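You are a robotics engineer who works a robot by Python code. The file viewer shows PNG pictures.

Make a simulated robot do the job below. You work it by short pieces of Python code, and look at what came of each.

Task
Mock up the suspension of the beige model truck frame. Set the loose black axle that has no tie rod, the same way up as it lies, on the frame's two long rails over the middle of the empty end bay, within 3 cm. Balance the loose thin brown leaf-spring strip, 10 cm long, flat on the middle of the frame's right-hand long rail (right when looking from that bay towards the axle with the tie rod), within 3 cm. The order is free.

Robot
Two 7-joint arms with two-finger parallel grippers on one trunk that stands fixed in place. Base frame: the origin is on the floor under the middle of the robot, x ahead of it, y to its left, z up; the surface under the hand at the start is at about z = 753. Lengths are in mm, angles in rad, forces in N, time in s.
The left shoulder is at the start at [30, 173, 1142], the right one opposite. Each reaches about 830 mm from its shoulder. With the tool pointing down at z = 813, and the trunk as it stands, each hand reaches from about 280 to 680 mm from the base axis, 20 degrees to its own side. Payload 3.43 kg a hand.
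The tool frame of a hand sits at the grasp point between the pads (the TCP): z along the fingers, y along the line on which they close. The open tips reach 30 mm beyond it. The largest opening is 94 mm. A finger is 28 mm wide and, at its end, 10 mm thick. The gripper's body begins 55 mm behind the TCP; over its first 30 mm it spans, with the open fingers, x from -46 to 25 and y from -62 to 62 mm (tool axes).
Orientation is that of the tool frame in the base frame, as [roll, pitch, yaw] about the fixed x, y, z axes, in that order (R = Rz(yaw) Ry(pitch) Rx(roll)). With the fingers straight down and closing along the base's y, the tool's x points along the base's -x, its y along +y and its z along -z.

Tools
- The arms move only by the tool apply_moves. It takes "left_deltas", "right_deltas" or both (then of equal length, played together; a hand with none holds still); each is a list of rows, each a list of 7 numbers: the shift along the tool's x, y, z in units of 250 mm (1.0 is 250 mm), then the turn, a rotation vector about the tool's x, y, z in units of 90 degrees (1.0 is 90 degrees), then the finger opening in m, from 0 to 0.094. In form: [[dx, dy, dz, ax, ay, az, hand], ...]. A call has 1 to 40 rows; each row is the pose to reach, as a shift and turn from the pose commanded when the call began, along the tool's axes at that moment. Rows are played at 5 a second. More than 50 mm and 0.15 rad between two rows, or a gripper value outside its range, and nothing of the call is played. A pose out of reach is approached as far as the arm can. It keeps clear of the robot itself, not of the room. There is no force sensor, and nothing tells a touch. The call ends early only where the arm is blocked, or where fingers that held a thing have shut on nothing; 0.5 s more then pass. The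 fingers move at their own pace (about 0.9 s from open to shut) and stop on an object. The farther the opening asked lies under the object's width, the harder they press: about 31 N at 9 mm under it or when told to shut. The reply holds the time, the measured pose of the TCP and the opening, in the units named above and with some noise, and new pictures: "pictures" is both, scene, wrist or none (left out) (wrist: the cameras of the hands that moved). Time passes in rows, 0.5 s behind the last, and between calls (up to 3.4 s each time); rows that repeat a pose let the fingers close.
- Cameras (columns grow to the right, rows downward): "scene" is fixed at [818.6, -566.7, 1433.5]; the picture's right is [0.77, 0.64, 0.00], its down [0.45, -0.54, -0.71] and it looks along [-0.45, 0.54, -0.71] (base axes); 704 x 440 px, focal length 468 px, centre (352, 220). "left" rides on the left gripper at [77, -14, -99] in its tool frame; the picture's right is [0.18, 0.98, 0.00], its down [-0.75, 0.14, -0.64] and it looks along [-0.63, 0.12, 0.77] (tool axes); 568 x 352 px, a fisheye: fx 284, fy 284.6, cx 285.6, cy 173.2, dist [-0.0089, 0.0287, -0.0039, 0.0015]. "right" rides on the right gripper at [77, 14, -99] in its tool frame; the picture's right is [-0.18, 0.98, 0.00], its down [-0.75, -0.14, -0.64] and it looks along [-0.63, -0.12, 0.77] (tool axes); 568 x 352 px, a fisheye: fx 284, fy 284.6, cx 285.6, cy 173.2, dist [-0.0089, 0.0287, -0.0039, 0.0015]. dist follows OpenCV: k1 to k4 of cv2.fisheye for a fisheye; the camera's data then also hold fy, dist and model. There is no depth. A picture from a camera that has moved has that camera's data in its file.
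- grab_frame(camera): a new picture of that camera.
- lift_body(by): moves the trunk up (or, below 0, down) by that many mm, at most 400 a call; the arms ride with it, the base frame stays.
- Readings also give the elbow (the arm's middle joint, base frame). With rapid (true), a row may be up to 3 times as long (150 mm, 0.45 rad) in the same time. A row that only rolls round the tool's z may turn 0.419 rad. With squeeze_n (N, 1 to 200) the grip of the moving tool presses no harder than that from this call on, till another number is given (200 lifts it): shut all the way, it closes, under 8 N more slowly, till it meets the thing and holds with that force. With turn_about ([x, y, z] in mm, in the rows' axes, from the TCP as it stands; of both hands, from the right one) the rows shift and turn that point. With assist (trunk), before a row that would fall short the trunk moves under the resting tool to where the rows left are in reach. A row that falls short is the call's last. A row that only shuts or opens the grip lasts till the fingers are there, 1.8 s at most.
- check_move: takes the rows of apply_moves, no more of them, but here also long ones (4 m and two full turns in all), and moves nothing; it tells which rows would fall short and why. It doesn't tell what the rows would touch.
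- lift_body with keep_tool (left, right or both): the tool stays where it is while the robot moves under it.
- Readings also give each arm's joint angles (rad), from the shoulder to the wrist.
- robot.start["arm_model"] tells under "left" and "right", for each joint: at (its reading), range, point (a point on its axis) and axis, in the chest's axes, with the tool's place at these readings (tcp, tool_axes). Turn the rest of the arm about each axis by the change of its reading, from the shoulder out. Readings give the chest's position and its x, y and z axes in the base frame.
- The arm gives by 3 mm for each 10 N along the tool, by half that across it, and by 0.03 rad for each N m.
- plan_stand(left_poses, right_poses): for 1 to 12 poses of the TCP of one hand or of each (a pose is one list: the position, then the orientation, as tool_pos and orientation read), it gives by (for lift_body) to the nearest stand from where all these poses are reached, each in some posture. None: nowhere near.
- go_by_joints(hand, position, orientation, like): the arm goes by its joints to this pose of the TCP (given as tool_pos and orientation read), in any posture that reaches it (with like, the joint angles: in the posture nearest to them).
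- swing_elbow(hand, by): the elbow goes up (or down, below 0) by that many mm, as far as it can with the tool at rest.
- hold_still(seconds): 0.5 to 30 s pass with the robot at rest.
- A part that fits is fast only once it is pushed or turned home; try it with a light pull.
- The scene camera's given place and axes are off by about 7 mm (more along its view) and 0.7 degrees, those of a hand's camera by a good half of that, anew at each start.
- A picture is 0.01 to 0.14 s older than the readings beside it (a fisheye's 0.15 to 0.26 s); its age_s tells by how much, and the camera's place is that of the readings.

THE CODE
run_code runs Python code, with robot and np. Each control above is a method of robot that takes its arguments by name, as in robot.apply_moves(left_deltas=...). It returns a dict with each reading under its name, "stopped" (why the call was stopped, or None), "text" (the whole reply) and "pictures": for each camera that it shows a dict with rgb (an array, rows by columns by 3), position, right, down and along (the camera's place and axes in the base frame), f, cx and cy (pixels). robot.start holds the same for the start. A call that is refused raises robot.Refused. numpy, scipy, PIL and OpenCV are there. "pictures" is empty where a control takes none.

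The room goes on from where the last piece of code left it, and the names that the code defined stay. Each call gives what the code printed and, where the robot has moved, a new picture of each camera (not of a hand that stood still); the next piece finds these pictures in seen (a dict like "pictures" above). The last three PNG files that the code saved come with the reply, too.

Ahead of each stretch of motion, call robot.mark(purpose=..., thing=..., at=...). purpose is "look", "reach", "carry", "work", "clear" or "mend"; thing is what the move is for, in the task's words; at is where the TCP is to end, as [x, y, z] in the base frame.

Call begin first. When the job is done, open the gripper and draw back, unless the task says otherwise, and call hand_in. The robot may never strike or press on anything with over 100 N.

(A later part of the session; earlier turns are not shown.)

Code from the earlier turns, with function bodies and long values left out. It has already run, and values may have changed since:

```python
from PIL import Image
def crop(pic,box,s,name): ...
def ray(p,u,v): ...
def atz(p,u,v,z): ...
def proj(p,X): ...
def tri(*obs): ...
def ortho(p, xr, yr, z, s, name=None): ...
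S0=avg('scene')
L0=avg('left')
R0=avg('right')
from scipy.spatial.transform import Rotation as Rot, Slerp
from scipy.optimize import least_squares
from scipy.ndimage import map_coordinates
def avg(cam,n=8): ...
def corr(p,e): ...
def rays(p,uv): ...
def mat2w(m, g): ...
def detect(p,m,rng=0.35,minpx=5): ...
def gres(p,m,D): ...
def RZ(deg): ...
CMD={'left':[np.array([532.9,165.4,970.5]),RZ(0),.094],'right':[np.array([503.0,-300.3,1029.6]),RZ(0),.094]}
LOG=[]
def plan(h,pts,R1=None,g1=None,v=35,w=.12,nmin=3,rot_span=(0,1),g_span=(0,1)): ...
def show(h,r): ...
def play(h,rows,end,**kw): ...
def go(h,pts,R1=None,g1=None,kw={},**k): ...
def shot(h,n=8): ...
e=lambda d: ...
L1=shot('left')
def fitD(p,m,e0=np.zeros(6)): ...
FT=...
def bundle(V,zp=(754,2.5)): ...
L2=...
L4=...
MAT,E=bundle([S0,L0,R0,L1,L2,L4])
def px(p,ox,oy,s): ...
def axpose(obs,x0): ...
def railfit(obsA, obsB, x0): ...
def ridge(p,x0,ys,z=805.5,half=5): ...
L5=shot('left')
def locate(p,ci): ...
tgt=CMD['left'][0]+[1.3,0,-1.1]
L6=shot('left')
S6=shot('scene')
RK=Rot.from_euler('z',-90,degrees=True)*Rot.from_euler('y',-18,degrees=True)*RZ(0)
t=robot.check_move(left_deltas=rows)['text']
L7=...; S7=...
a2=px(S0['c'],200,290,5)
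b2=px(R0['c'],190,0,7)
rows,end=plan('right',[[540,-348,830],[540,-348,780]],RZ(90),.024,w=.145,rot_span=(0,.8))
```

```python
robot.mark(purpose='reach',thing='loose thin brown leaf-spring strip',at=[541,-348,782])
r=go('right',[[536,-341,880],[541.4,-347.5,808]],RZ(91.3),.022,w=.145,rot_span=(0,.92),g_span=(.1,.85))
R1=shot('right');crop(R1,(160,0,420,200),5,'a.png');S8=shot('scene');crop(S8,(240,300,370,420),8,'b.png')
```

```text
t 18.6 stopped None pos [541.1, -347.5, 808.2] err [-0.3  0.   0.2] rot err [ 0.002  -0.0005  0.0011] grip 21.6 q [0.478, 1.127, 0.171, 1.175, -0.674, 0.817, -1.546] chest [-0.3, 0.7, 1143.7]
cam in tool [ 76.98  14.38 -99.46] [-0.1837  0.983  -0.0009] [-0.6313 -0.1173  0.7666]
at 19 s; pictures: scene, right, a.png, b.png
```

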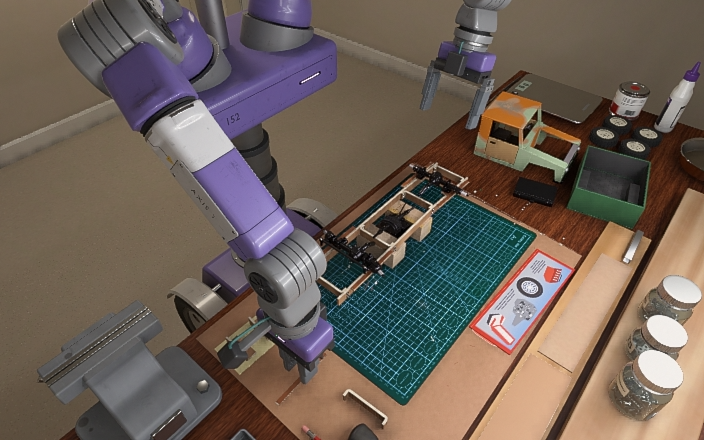

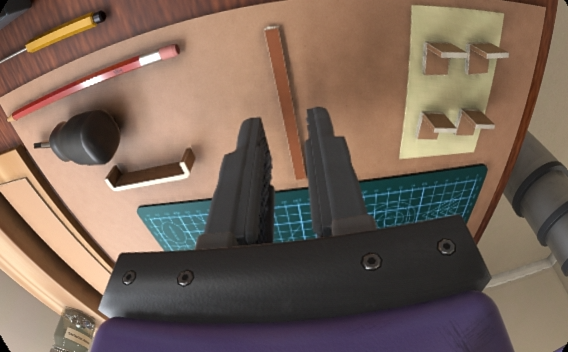

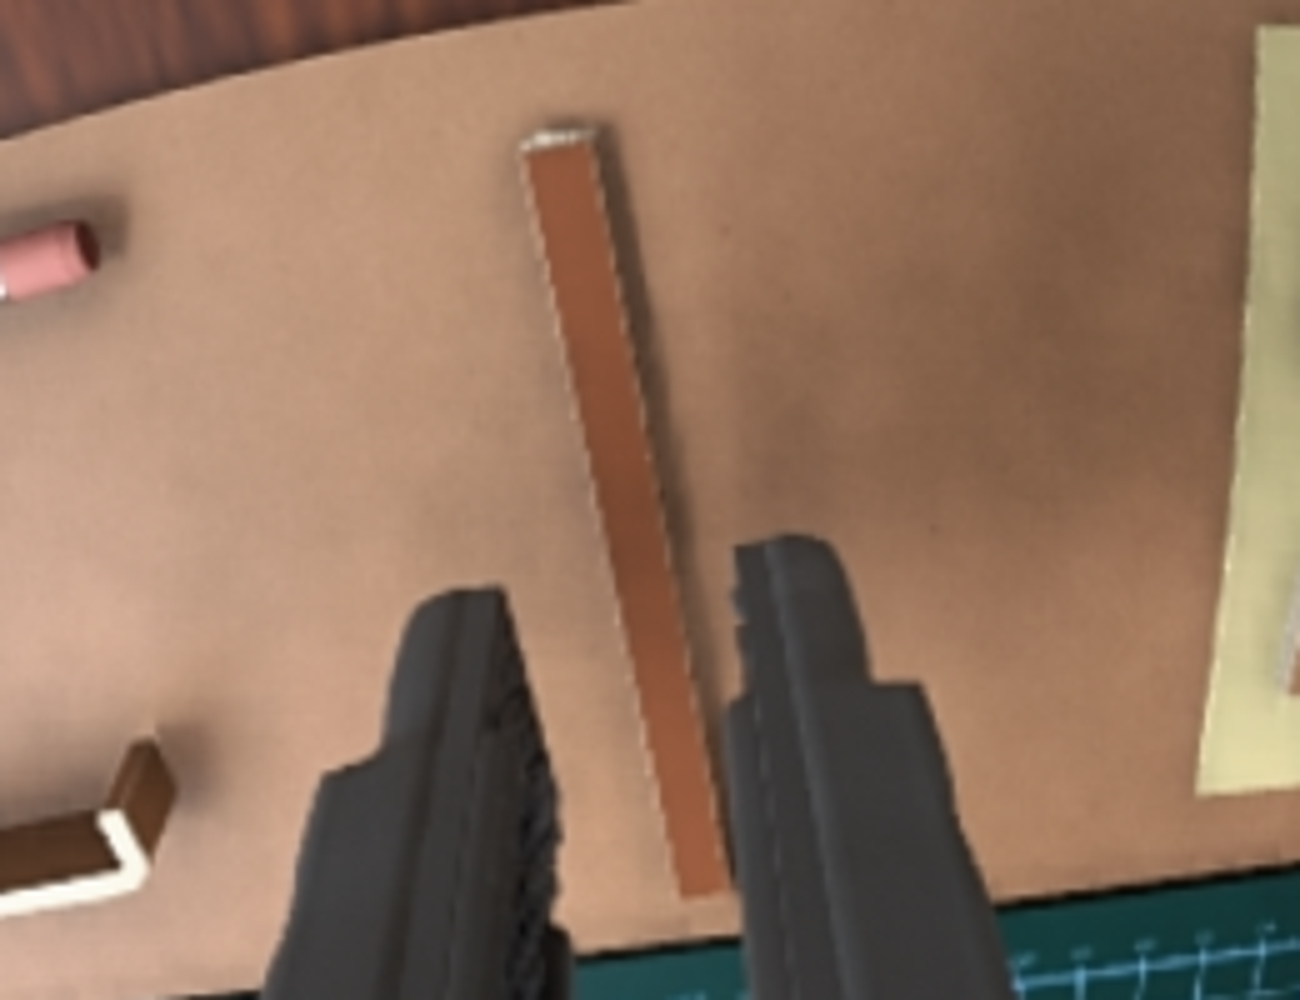

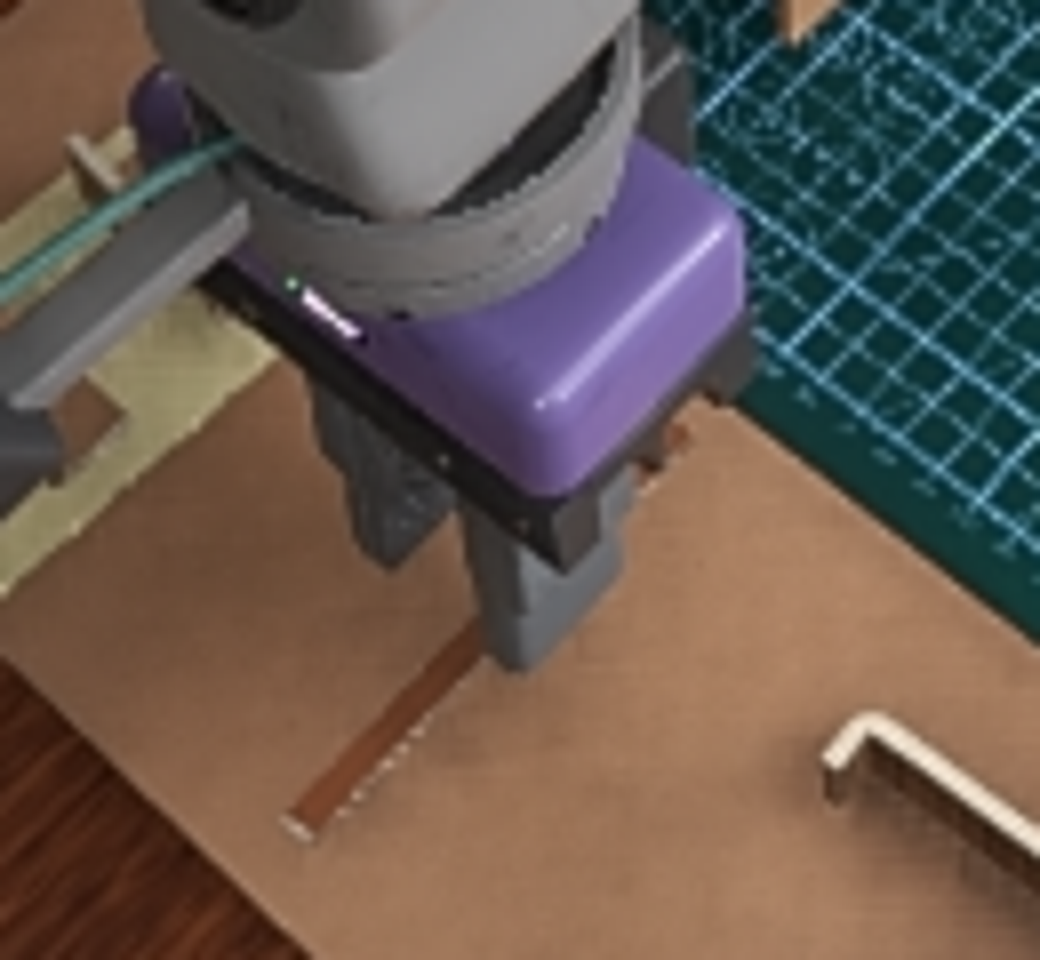

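```python
def renorm(p):
    sg=-1 if p['cam']=='left' else 1
    al=np.array([-0.631,-0.1177*sg,0.7668]);al/=np.linalg.norm(al);ri=np.array([-0.1835*sg,0.983,0]);ri-=al*(ri@al);ri/=np.linalg.norm(ri)
    p['position']=p['tp']+p['tR'].apply([77,14.3*sg,-99.2]);p['right']=p['tR'].apply(ri);p['along']=p['tR'].apply(al);p['down']=np.cross(p['along'],p['right'])
for p in (L0,L1,L2,L4,L5,L6,L7,R0,R1): renorm(p)
fitD(R1,MAT,E[2]);fitD(L6,MAT,E[1]);fitD(L7,MAT,E[1])
FT.append((R1,[[160+502.5/5-.5,586.5/5-.5],None,[160+735.5/5-.5,547.5/5-.5],None],21.7))
MAT,E=bundle([S0,L0,R0,L1,L2,L4,L5,L6,L7,R1])
a2=px(S0['c'],200,290,5);b2=px(R0['c'],190,0,7);r1=px(R1['c'],160,0,5)
print(tri(a2(622,315),b2(731,433),r1(705,894)),tri(a2(391,562),b2(222,541),r1(557,146)),tri(a2(452,203),b2(632,76),r1(1197,796)),tri(a2(200,422),b2(82,190),r1(1257,25)))
s8=px(S0['c'],240,300,8)
print('tip in scene',(proj(S0['c'],R1['tp']+R1['tR'].apply([[14,10.8,30],[14,-10.8,30]]))-[240,300]+.5)*8)
ortho(R1['c'],(510,570),(-420,-270),754,8,'c.png');None
```

```text
right 65 0.071 [-3.091  -2.2667  2.2592  0.0052  0.0069 -0.0012]
left 458 0.098 [ 4.1719  1.016  -1.3204 -0.0009  0.0007  0.0033]
left 403 0.092 [ 3.3815  0.017  -0.5204 -0.0023  0.0039  0.0035]
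mat [595.2367  -0.5368 753.6156  -0.0007  10.0201  10.0115] [0.209 0.205 0.642 0.001 0.009 0.008]
[[ 2.1164  3.6636 17.9923  0.0064 -0.0019 -0.0068]
 [ 4.4487  0.9835 -2.4055 -0.0004 -0.0003  0.0042]
 [-1.7257 -2.5537  2.5434  0.0052  0.0031  0.0008]]
[[1.1834 1.1819 1.0734 0.0015 0.0016 0.0014]
 [0.203  0.4665 0.5133 0.0006 0.0008 0.0008]
 [0.3147 0.5569 0.6568 0.0019 0.0014 0.001 ]]
[13.87605258 29.51840295]
[[ 0.0212  0.0366  0.08    0.0001 -0.     -0.0001]
 [ 0.1979  0.085  -0.3499  0.0005 -0.0011  0.001 ]
 [ 0.2011 -0.0682  0.0487  0.0002  0.      0.    ]
 [ 0.0683  0.329  -0.1909 -0.0001 -0.0005  0.    ]
 [ 0.0219  0.2799 -0.5957  0.0005 -0.0007 -0.0004]
 [ 0.3584  0.4952 -0.7836  0.0001  0.0022  0.0004]
 [ 0.2372 -0.3396 -0.1135 -0.0003  0.0004 -0.0002]
 [-0.0419 -0.4318  0.806  -0.0001 -0.0007  0.0003]
 [-0.0267 -0.6714  0.8008 -0.0002  0.001  -0.001 ]
 [ 0.1183 -0.3763 -0.3769  0.0005  0.0005 -0.    ]]
(array([ 539.8, -296.6,  753.8]), [0.4, 0.4, 0.1]) (array([ 541.7, -398.9,  752.9]), [0.6, 0.1, 0.5]) (array([ 468.6, -301.8,  751.6]), [0.4, 0.1, 0.4]) (array([ 465.5, -405.7,  752.3]), [0.2, 0.0, 0.2])
tip in scene [[395.45145787 571.79122662]
 [481.50626736 641.7572514 ]]
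at 19 s; pictures: c.png
```

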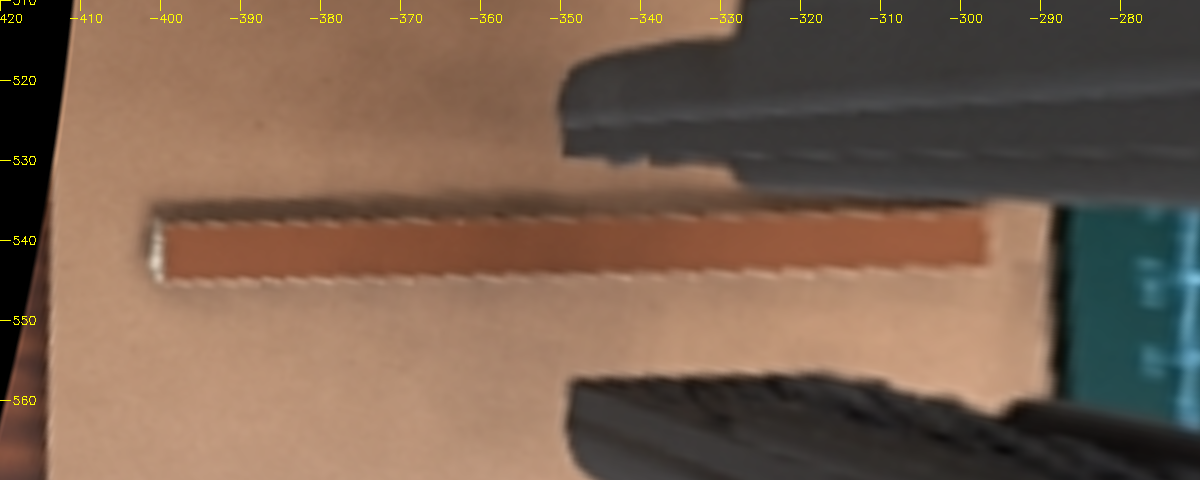

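```python
r=go('right',[[541.0,-348,780.6]],v=8)
R2=shot('right');crop(R2,(160,0,420,200),5,'a.png');S9=shot('scene');crop(S9,(260,340,350,415),12,'b.png')
```

```text
t 19.8 stopped None pos [541.9, -347.6, 783.1] err [0.9 0.4 2.5] rot err [ 0.001  -0.0006  0.0021] grip 21.7 q [0.485, 1.192, 0.162, 1.126, -0.679, 0.794, -1.553] chest [-0.3, 1.0, 1143.4]
cam in tool [ 76.91  16.66 -99.79] [-0.1846  0.9828 -0.0016] [-0.632  -0.1176  0.766 ]
at 20 s; pictures: scene, right, a.png, b.png
```

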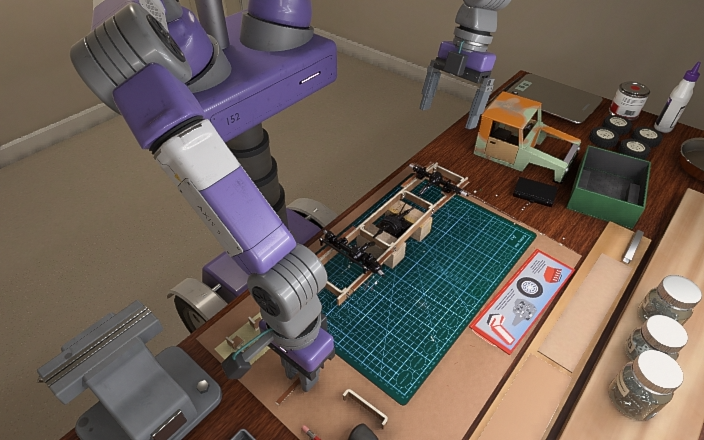

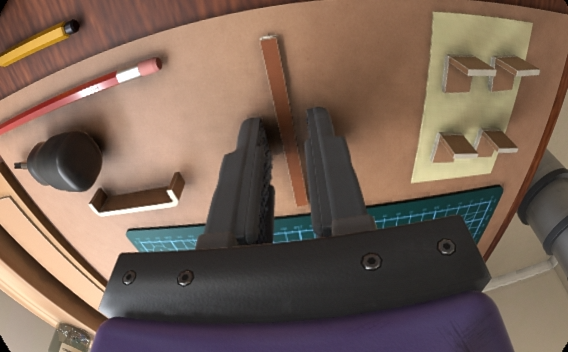

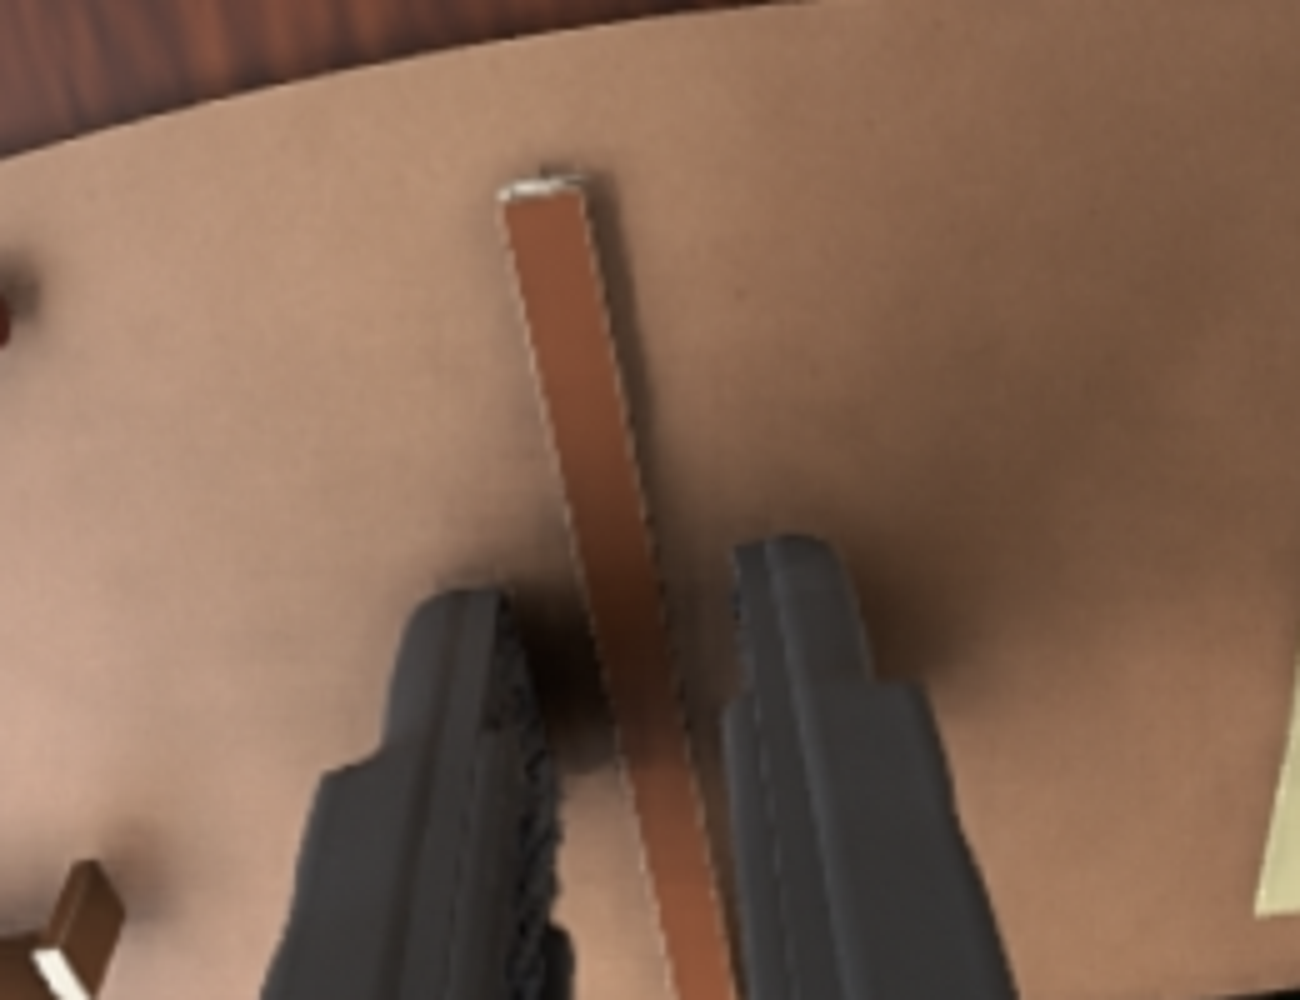

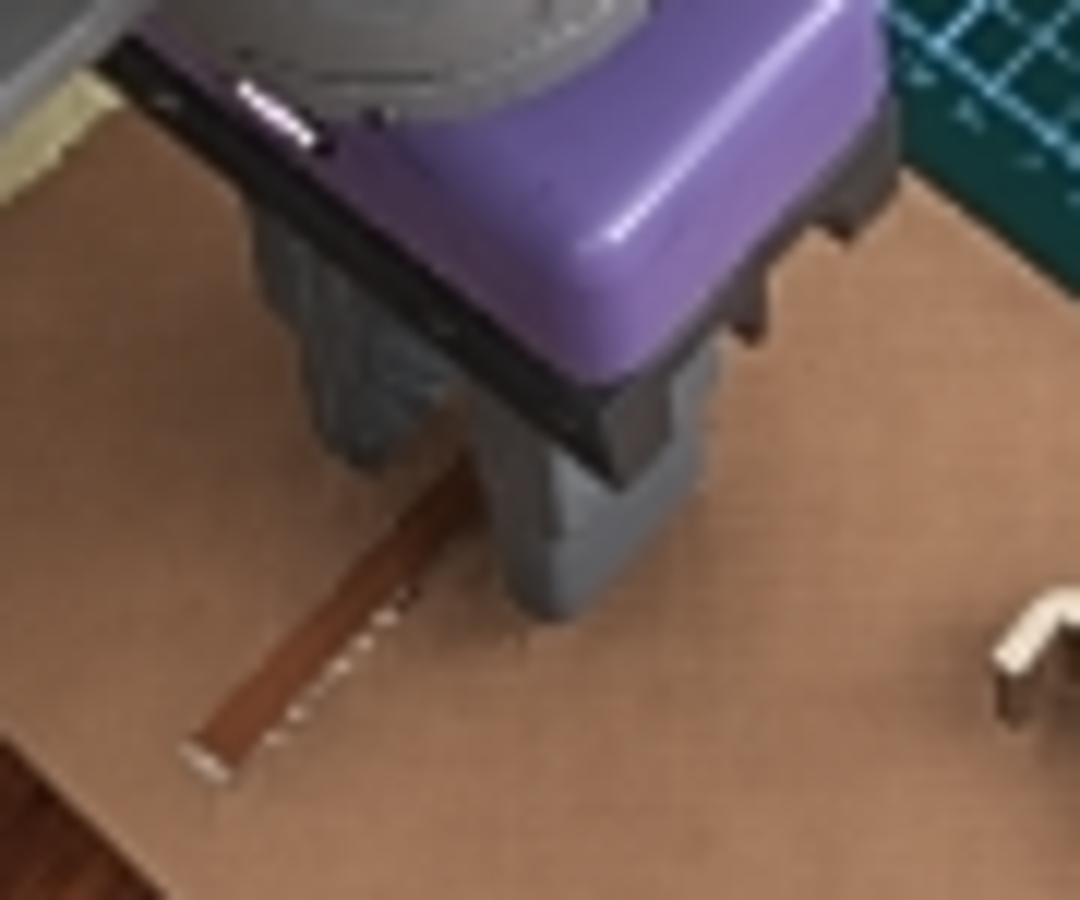

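```python
renorm(R2);R2['c']=corr(R2,E[2])
def tooldir(p,uv,ci):
    q=corr({k:v for k,v in p.items() if k!='c'},E[ci]);o,d_=ray(q,*uv);Ri=p['tR'].inv();return Ri.apply(o-p['tp']),Ri.apply(d_)
def tips(p,ua,ub,ci,z):
    out=[]
    for u in (ua,ub):
        o,d_=tooldir(p,u,ci);out.append(o+d_*(z-o[2])/d_[2])
    return np.array(out)
for z in (29.5,30.5,31.5):
    A=tips(R0,[195.0,129.0],[377.6,99.6],2,z);B=tips(R1,FT[2][1][0],FT[2][1][2],2,z)
    A2=tips(L0,[192.3,94.0],[368.5,121.7],1,z);B2=tips(L1,[130+612/5-.4,508/5-.4],[130+911/5-.4,560/5-.4],1,z)
    print(z,'R',A[:,:2].round(2).ravel(),(A[1,1]-A[0,1]).round(2),B[:,:2].round(2).ravel(),(B[1,1]-B[0,1]).round(2),'L',(A2[1,1]-A2[0,1]).round(2),(B2[1,1]-B2[0,1]).round(2))
r2=px(R2['c'],160,0,5)
print(tri(a2(391,562),b2(222,541),r1(557,146),r2(542,198)),tri(a2(452,203),b2(632,76),r1(1197,796),r2(1255,916)))
print(tri(a2(391,562),r2(542,198)),tri(a2(452,203),b2(632,76),r2(1255,916)))
# forward kinematics from the joint readings
def fk(h,q,chest):
    m=robot.start['arm_model'][h];p=np.array(m['tcp'],float)
    for i in range(6,-1,-1):
        c_=np.array(m['point'][i]);ax=np.array(m['axis'][i]);p=c_+Rot.from_rotvec(ax/np.linalg.norm(ax)*(q[i]-m['at'][i])).apply(p-c_)
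    return p+chest
for h,r_,cm in LOG: print(h,'cmd',cm[0].round(1),'read-cmd',(r_[h+'_tool_pos']-cm[0]).round(1),'fk-cmd',(fk(h,r_[h+'_joint angles'],r_['chest position'])-cm[0]).round(1))
print(LOG[-1][1]['text'])
crop(R2,(230,90,345,170),11,'a.png')
```

```text
29.5 R [ 14.11 -47.22  13.74  47.57] 94.79 [ 13.83 -11.75  13.86  11.69] 23.44 L 94.52 31.26
30.5 R [ 13.6  -47.7   13.23  47.85] 95.55 [ 13.31 -11.95  13.35  11.68] 23.63 L 95.24 31.5
31.5 R [ 13.1  -48.18  12.71  48.13] 96.31 [ 12.8  -12.14  12.84  11.68] 23.82 L 95.96 31.74
(array([ 542. , -398.9,  753.1]), [0.6, 0.4, 0.7, 0.9]) (array([ 468.9, -301.7,  751.9]), [0.6, 0.5, 0.3, 0.9])
(array([ 542.7, -399.1,  755. ]), [0.3, 0.3]) (array([ 469. , -301.7,  751.9]), [0.5, 0.5, 0.8])
left cmd [640.  76. 835.] read-cmd [-1.7  0.4 -0.1] fk-cmd [-1.6 -0.2  0.3]
left cmd [640.  76. 835.] read-cmd [-1.6  0.4 -0.1] fk-cmd [-1.6 -0.2  0.3]
left cmd [641.3  77.3 790. ] read-cmd [-2.   0.1  0.6] fk-cmd [-3.1  1.9  0.5]
left cmd [639.5  77.4 790.4] read-cmd [ 0.3 -0.3  0.1] fk-cmd [-0.7  0.6  0.6]
left cmd [477.2  75.  862. ] read-cmd [0.5 0.6 0. ] fk-cmd [0.2 1.3 1. ]
left cmd [473.   75.  845.3] read-cmd [-0.6  0.4  1.6] fk-cmd [0.1 0.5 1.3]
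left cmd [474.3  75.  844.2] read-cmd [0.2 0.8 1.2] fk-cmd [-0.4  1.6  2. ]
left cmd [474.3  75.  844.2] read-cmd [-0.1  1.   1.3] fk-cmd [0.1 1.3 0.8]
left cmd [445. 180. 945.] read-cmd [-0.6  0.2  1.5] fk-cmd [-1.1  2.2  1.5]
right cmd [ 541.4 -347.5  808. ] read-cmd [-0.3  0.   0.2] fk-cmd [-0.4  0.7  1.1]
right cmd [ 541.  -348.   780.6] read-cmd [0.9 0.4 2.5] fk-cmd [0.4 1.7 2.2]
time: 19.8
left_tool_pos: [444.1, 180.3, 946.4]
left_orientation: [3.138, 0.311, 1.566]
left_grip_width: 93.7
left_joint angles: [0.559, 0.682, 0.518, 1.897, -0.569, 0.703, -1.265]
left_elbow: [232.3, 353.9, 1324.5]
right_tool_pos: [541.9, -347.6, 783.1]
right_orientation: [-3.141, 0.001, -1.546]
right_grip_width: 21.7
right_joint angles: [0.485, 1.192, 0.162, 1.126, -0.679, 0.794, -1.553]
right_elbow: [308.7, -333.1, 1176.8]
right joints allow a turn about the tool's z of: [5.411, -1.571]
trunk travel left (down, up): [-259.0, 151.0]
chest position: [-0.3, 1.0, 1143.4]
chest axes: [[1.0, 0.0, 0.0005], [0.0, 1.0, -0.0005], [-0.0005, 0.0005, 1.0]]
at 20 s; pictures: a.png
```

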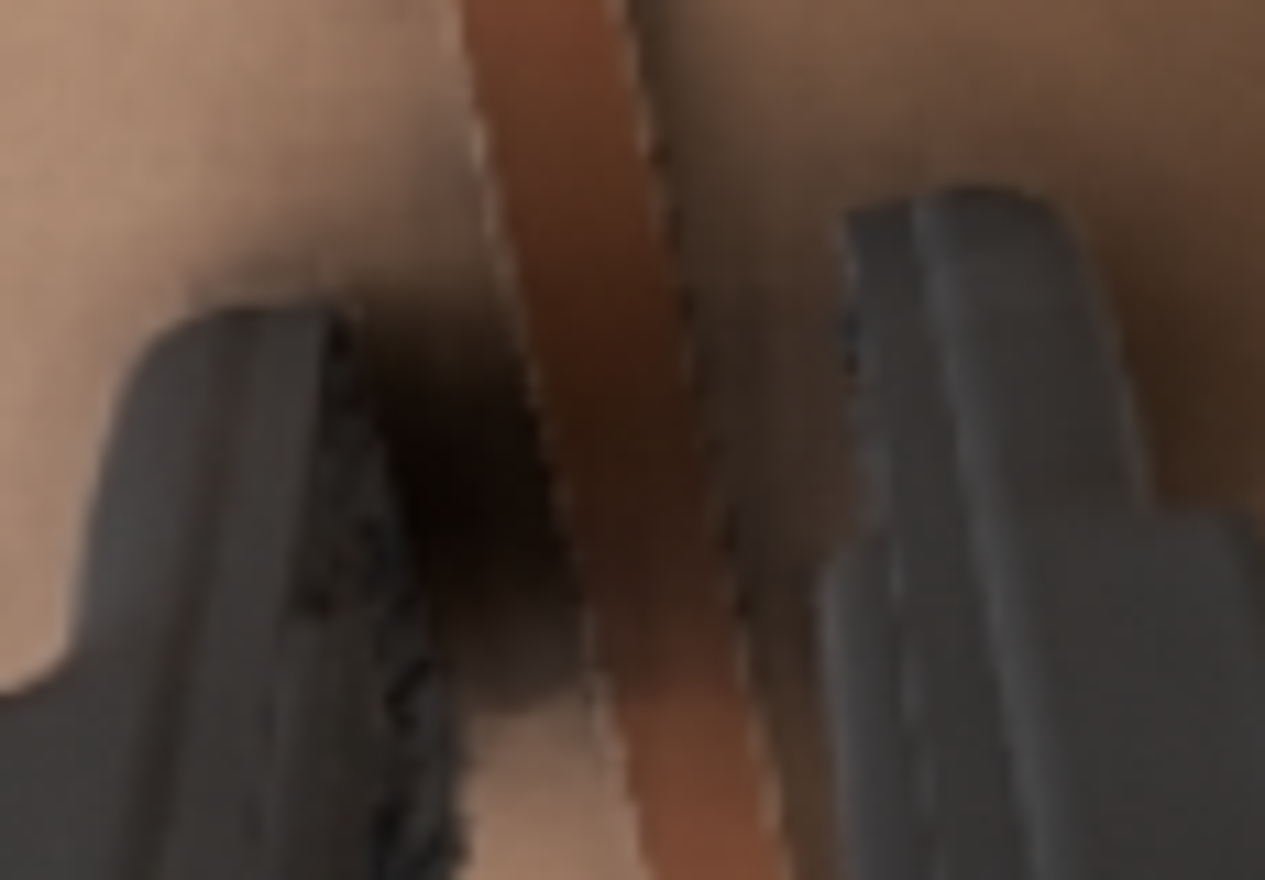

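```python
print(LOG[-2][1]['chest axes'])
rows,end=plan('right',[[540.8,-348,782.2]],nmin=1)
rows[-1][6]=.018
rows.append(rows[-1][:6]+[0.]);end[2]=0.
r=play('right',rows,end,squeeze_n=12);print(r['chest axes'])
R3=shot('right');crop(R3,(160,0,420,220),5,'a.png')
# the rail's line, from still pictures
def railfit(obs,x0,y0):
    def f(x):
        P0=np.array([x[0],y0,x[2]]);u=np.array([x[1],1,x[3]]);out=[]
        for p,uu,vv in obs:
            o,dd=ray(p,uu,vv);n=np.cross(dd,u);out.append((P0-o)@n/np.linalg.norm(n))
        return out
    s=least_squares(f,[x0,0,808,0]);print(s.x.round(3),np.std(s.fun).round(2));return s.x
S7c=dict(S0['c']);S7c['rgb']=S7['rgb']
RAIL=railfit(ridge(S7c,439,range(-70,26,8),z=808.5)+ridge(L7['c'],439,range(-70,26,8),z=808.5),439,-35)
ortho(S7c,(400,550),(-250,180),808.5,3,'b.png');None
```

```text
[[1.0, 0.0, 0.0], [0.0, 1.0, 0.0], [0.0, 0.0, 1.0]]
t 21.4 stopped None pos [539.8, -348.4, 783.0] err [-1.  -0.4  0.8] rot err [ 0.     -0.0006  0.0021] grip 6.8 q [0.485, 1.189, 0.161, 1.129, -0.681, 0.792, -1.553] chest [0.2, 0.5, 1143.3]
[[1.0, 0.0, 0.0], [0.0, 1.0, 0.0], [0.0, 0.0, 1.0]]
cam in tool [ 76.11  12.73 -99.61] [-0.185   0.9827 -0.0009] [-0.6319 -0.1182  0.766 ]
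[438.109   0.006 808.312   0.   ] 0.09
at 21 s; pictures: scene, right, a.png, b.png
```

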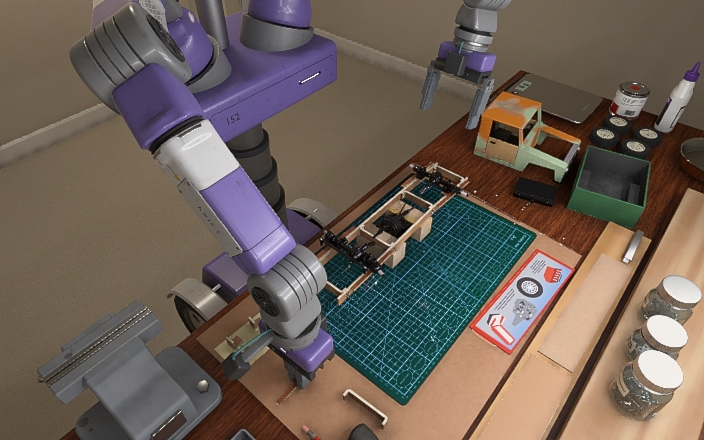

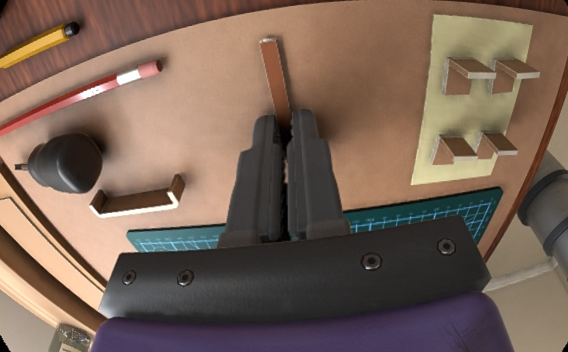

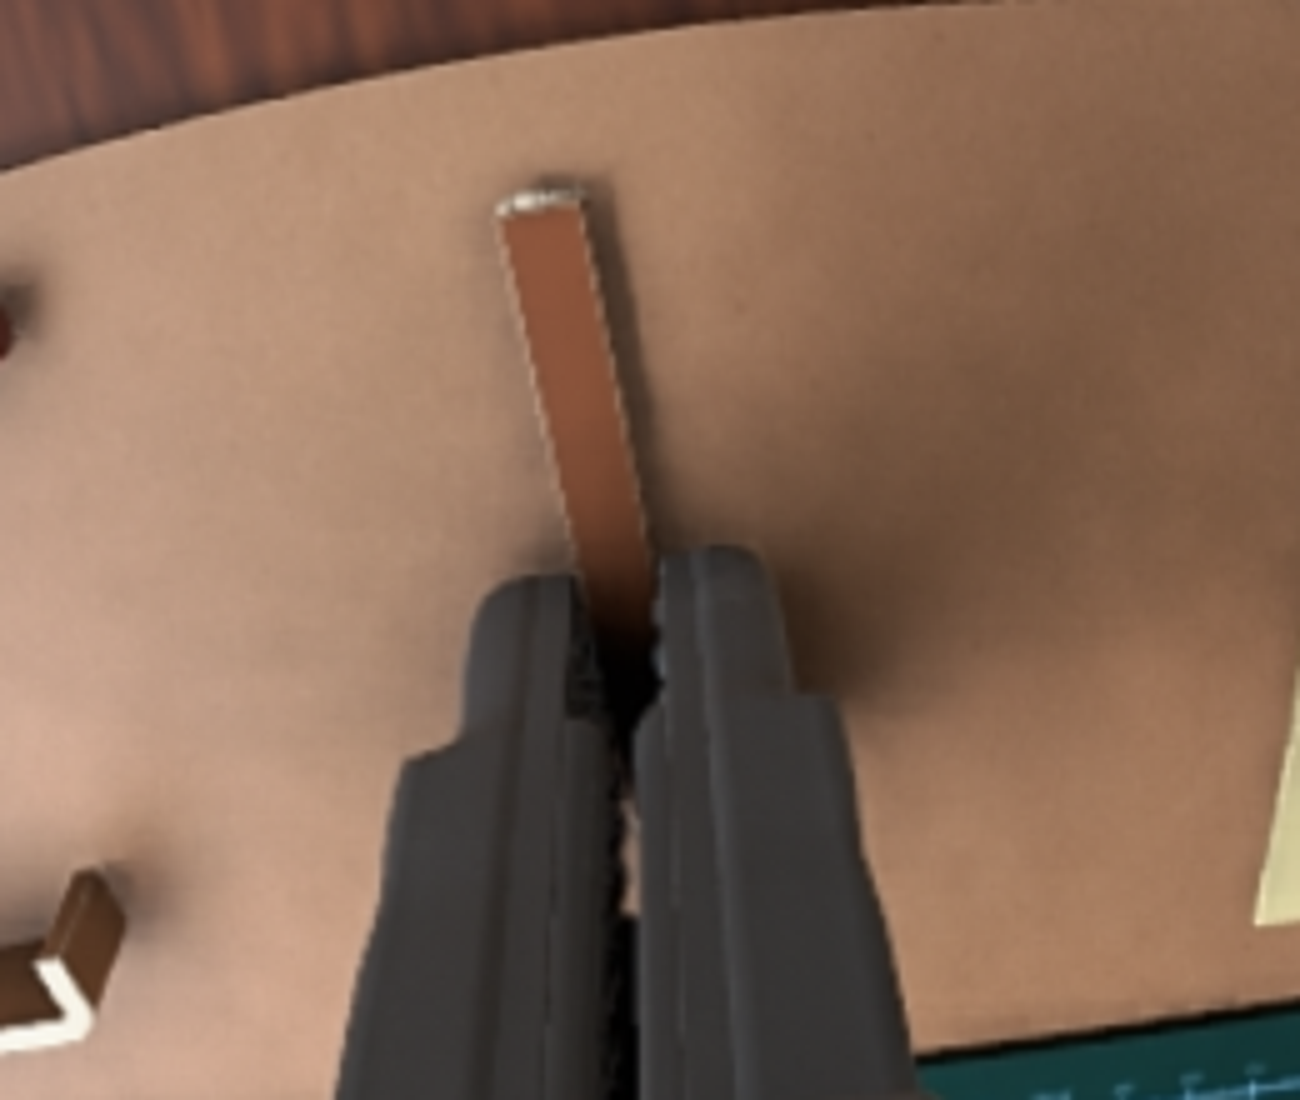

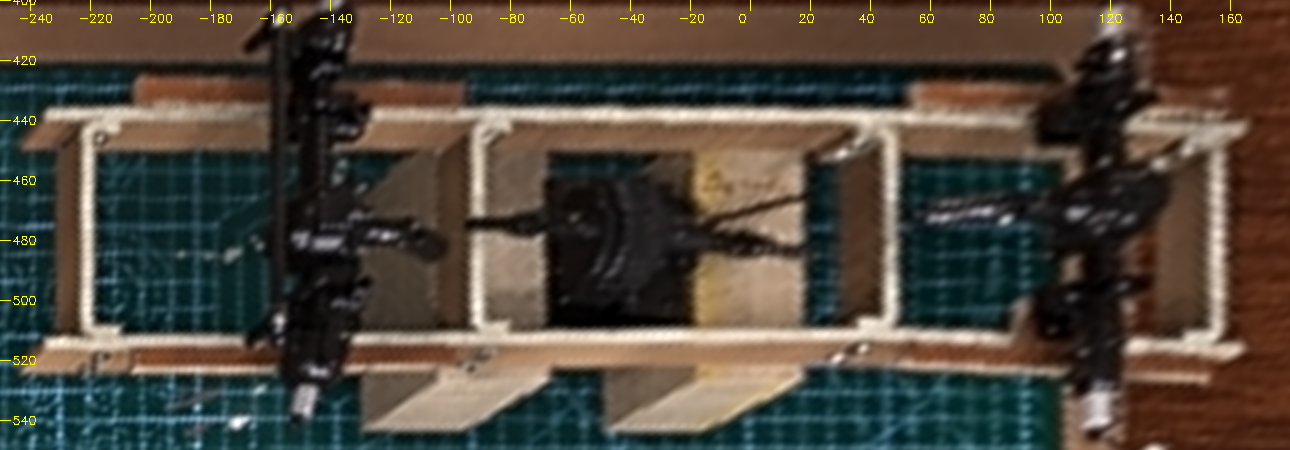

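```python
rows,end=plan('right',[[539,-346,817],[520,-305,877],[470,-170,895],[441,-58,880],[438.1,-34,848]],RZ(89.7),v=32)
t=robot.check_move(right_deltas=rows)['text'];print(len(rows),t)
if 'every row' in t:
    robot.mark(purpose='carry',thing='loose thin brown leaf-spring strip',at=[438,-34,840])
    r=play('right',rows,end);print(r['left_tool_pos'],r['left_orientation'])
    R4=shot('right');crop(R4,(180,0,400,200),6,'a.png');S10=shot('scene');crop(S10,(330,160,430,250),11,'b.png');L10=shot('left');crop(L10,(225,115,305,210),11,'c.png')
```

```text
20 every row is in reach
t 25.9 stopped None pos [438.7, -33.4, 848.7] err [0.6 0.6 0.7] rot err [0.004  0.0006 0.004 ] grip 6.7 q [-0.206, 1.018, 0.044, 1.805, -0.785, 0.543, -0.613] chest [0.1, -0.1, 1143.0]
[444.5, 179.9, 946.2] [3.138, 0.31, 1.566]
cam in tool [ 76.92  15.77 -98.9 ] [-0.1852  0.9827  0.0014] [-0.6307 -0.1199  0.7667]
cam in tool [ 77.13 -13.04 -98.99] [0.1844 0.9829 0.0009] [-0.6311  0.1178  0.7667]
at 26 s; pictures: scene, right, a.png, b.png, c.png
```

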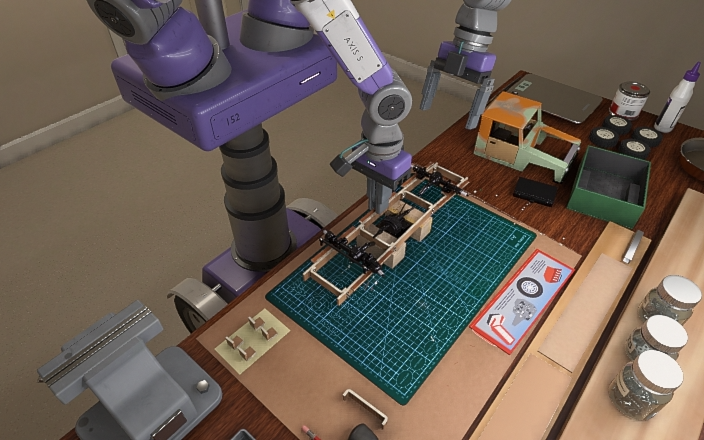

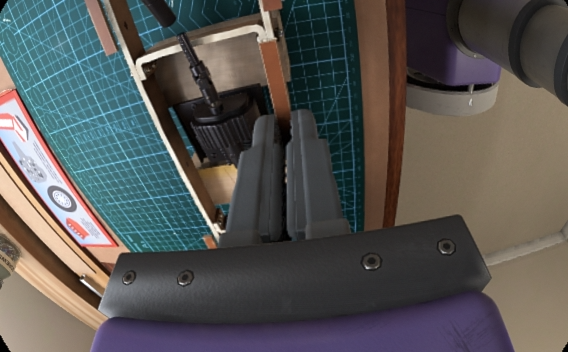

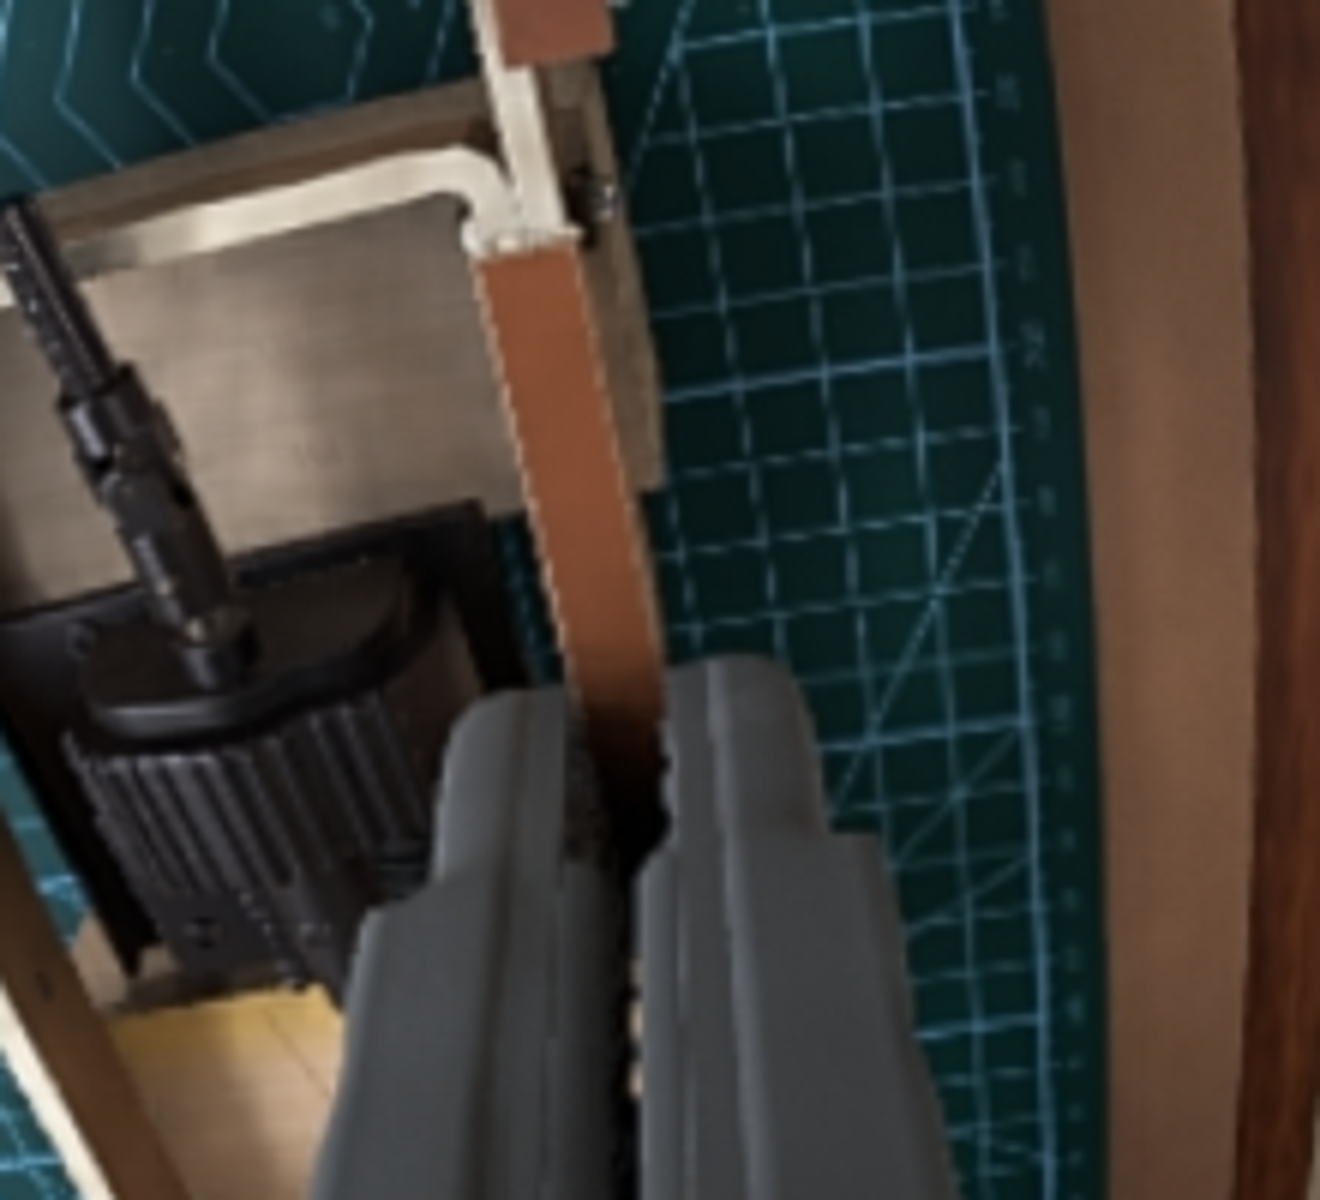

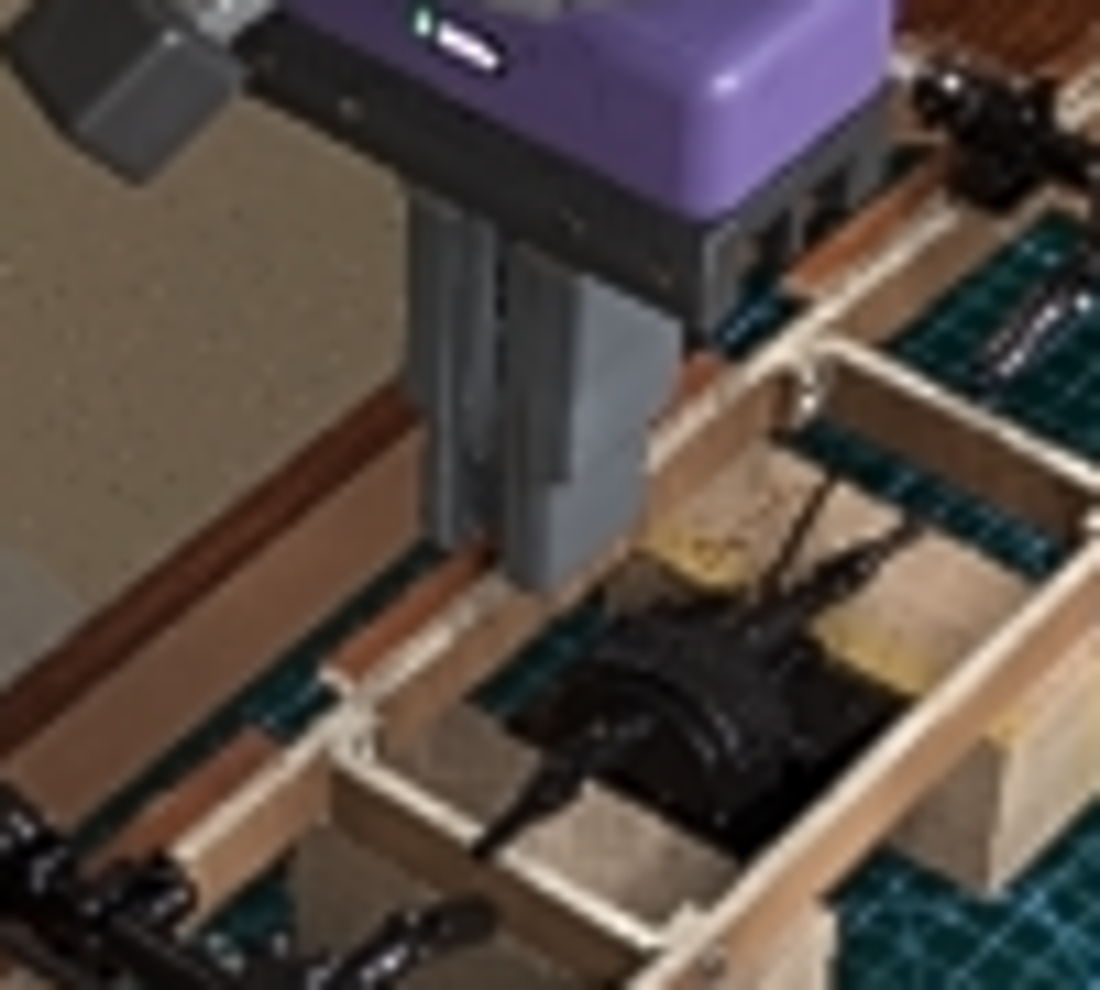

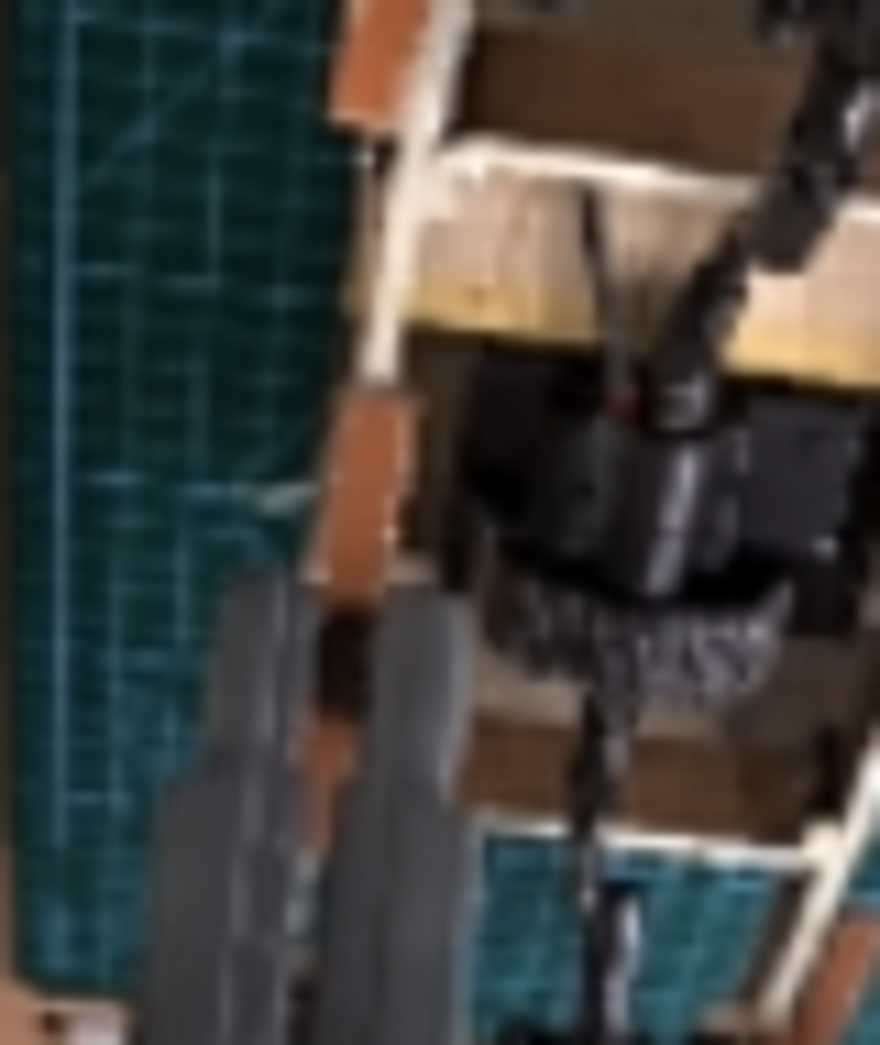

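```python
renorm(R4);renorm(L10);locate(R4,2);locate(L10,1)
def prof(p,y,z,dy=2,x0=438,half=8):
    xs=np.linspace(x0-half,x0+half,161);X,Y=np.meshgrid(xs,np.linspace(y-dy,y+dy,17));uv=proj(p,np.c_[X.ravel(),Y.ravel(),np.full(X.size,z)])
    return xs,np.stack([map_coordinates(p['rgb'][...,k].astype(float),[uv[:,1],uv[:,0]],order=3).reshape(X.shape).mean(0) for k in range(3)],1)
def span(xs,v,fr=.5):
    k=50+v[50:111].argmax();lo=k;hi=k;tl=v[:k].min()+(v[k]-v[:k].min())*fr;th=v[k:].min()+(v[k]-v[k:].min())*fr
    while lo>0 and v[lo]>tl: lo-=1
    while hi<len(v)-1 and v[hi]>th: hi+=1
    return round((xs[lo]+xs[hi])/2,2),round(xs[hi]-xs[lo],2)
def railx(p,y,z=808.3,dy=2): xs,v=prof(p,y,z,dy);return span(xs,v[:,1],.6)
def stripx(p,y,z,dy=3): xs,v=prof(p,y,z,dy);return span(xs,v[:,0]-v[:,1],.55)
def report(R,L,zs):
    print('R rail',[(y,*map(float,railx(R['c'],y,dy=1))) for y in (-96,-94,-92)])
    print('R strip',[(y,*map(float,stripx(R['c'],y,zs))) for y in (-78,-68,-58)])
    print('L rail',[(y,*map(float,railx(L['c'],y))) for y in (8,14,20,26)])
    print('L strip',[(y,*map(float,stripx(L['c'],y,zs))) for y in (-6,2,10)])
r4=px(R4['c'],180,0,6);s10=px(S0['c'],330,160,11);l10=px(L10['c'],225,115,11)
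print(tri(r4(527,254),s10(342,673)),tri(l10(378,398),s10(708,360)))
report(R4,L10,819.3)
print('L7 rail',[(y,*map(float,railx(L7['c'],y,dy=5))) for y in range(-70,30,12)])
im=np.vstack([ortho(R4['c'],(420,456),(-110,50),808.3,8),ortho(R4['c'],(420,456),(-110,50),819.3,8),ortho(L10['c'],(420,456),(-110,50),808.3,8),ortho(L10['c'],(420,456),(-110,50),819.3,8)]);Image.fromarray(im).save('a.png')
```

```text
right 543 0.089 [-1.5243 -3.4275  1.9874  0.0068  0.0019  0.0013]
E [-1.7257 -2.5537  2.5434  0.0052  0.0031  0.0008]
left 403 0.097 [ 3.3533 -1.0133 -3.1418 -0.0026  0.0031  0.0041]
E [ 4.4487  0.9835 -2.4055 -0.0004 -0.0003  0.0042]
(array([438.4, -84.9, 819.8]), [0.1, 0.1]) (array([438.1,  17.7, 819.4]), [0.5, 0.5])
R rail [(-96, 437.8, 3.4), (-94, 437.8, 3.4), (-92, 437.8, 3.4)]
R strip [(-78, 438.25, 7.9), (-68, 438.15, 8.1), (-58, 438.5, 8.2)]
L rail [(8, 438.35, 4.1), (14, 438.35, 3.3), (20, 438.15, 3.5), (26, 438.3, 4.0)]
L strip [(-6, 438.5, 8.0), (2, 438.5, 8.0), (10, 438.5, 8.0)]
L7 rail [(-70, 437.9, 4.0), (-58, 437.7, 4.2), (-46, 437.55, 4.3), (-34, 437.9, 3.4), (-22, 438.2, 4.2), (-10, 438.2, 4.0), (2, 438.25, 3.9), (14, 438.35, 3.5), (26, 438.2, 4.2)]
at 26 s; pictures: a.png
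```

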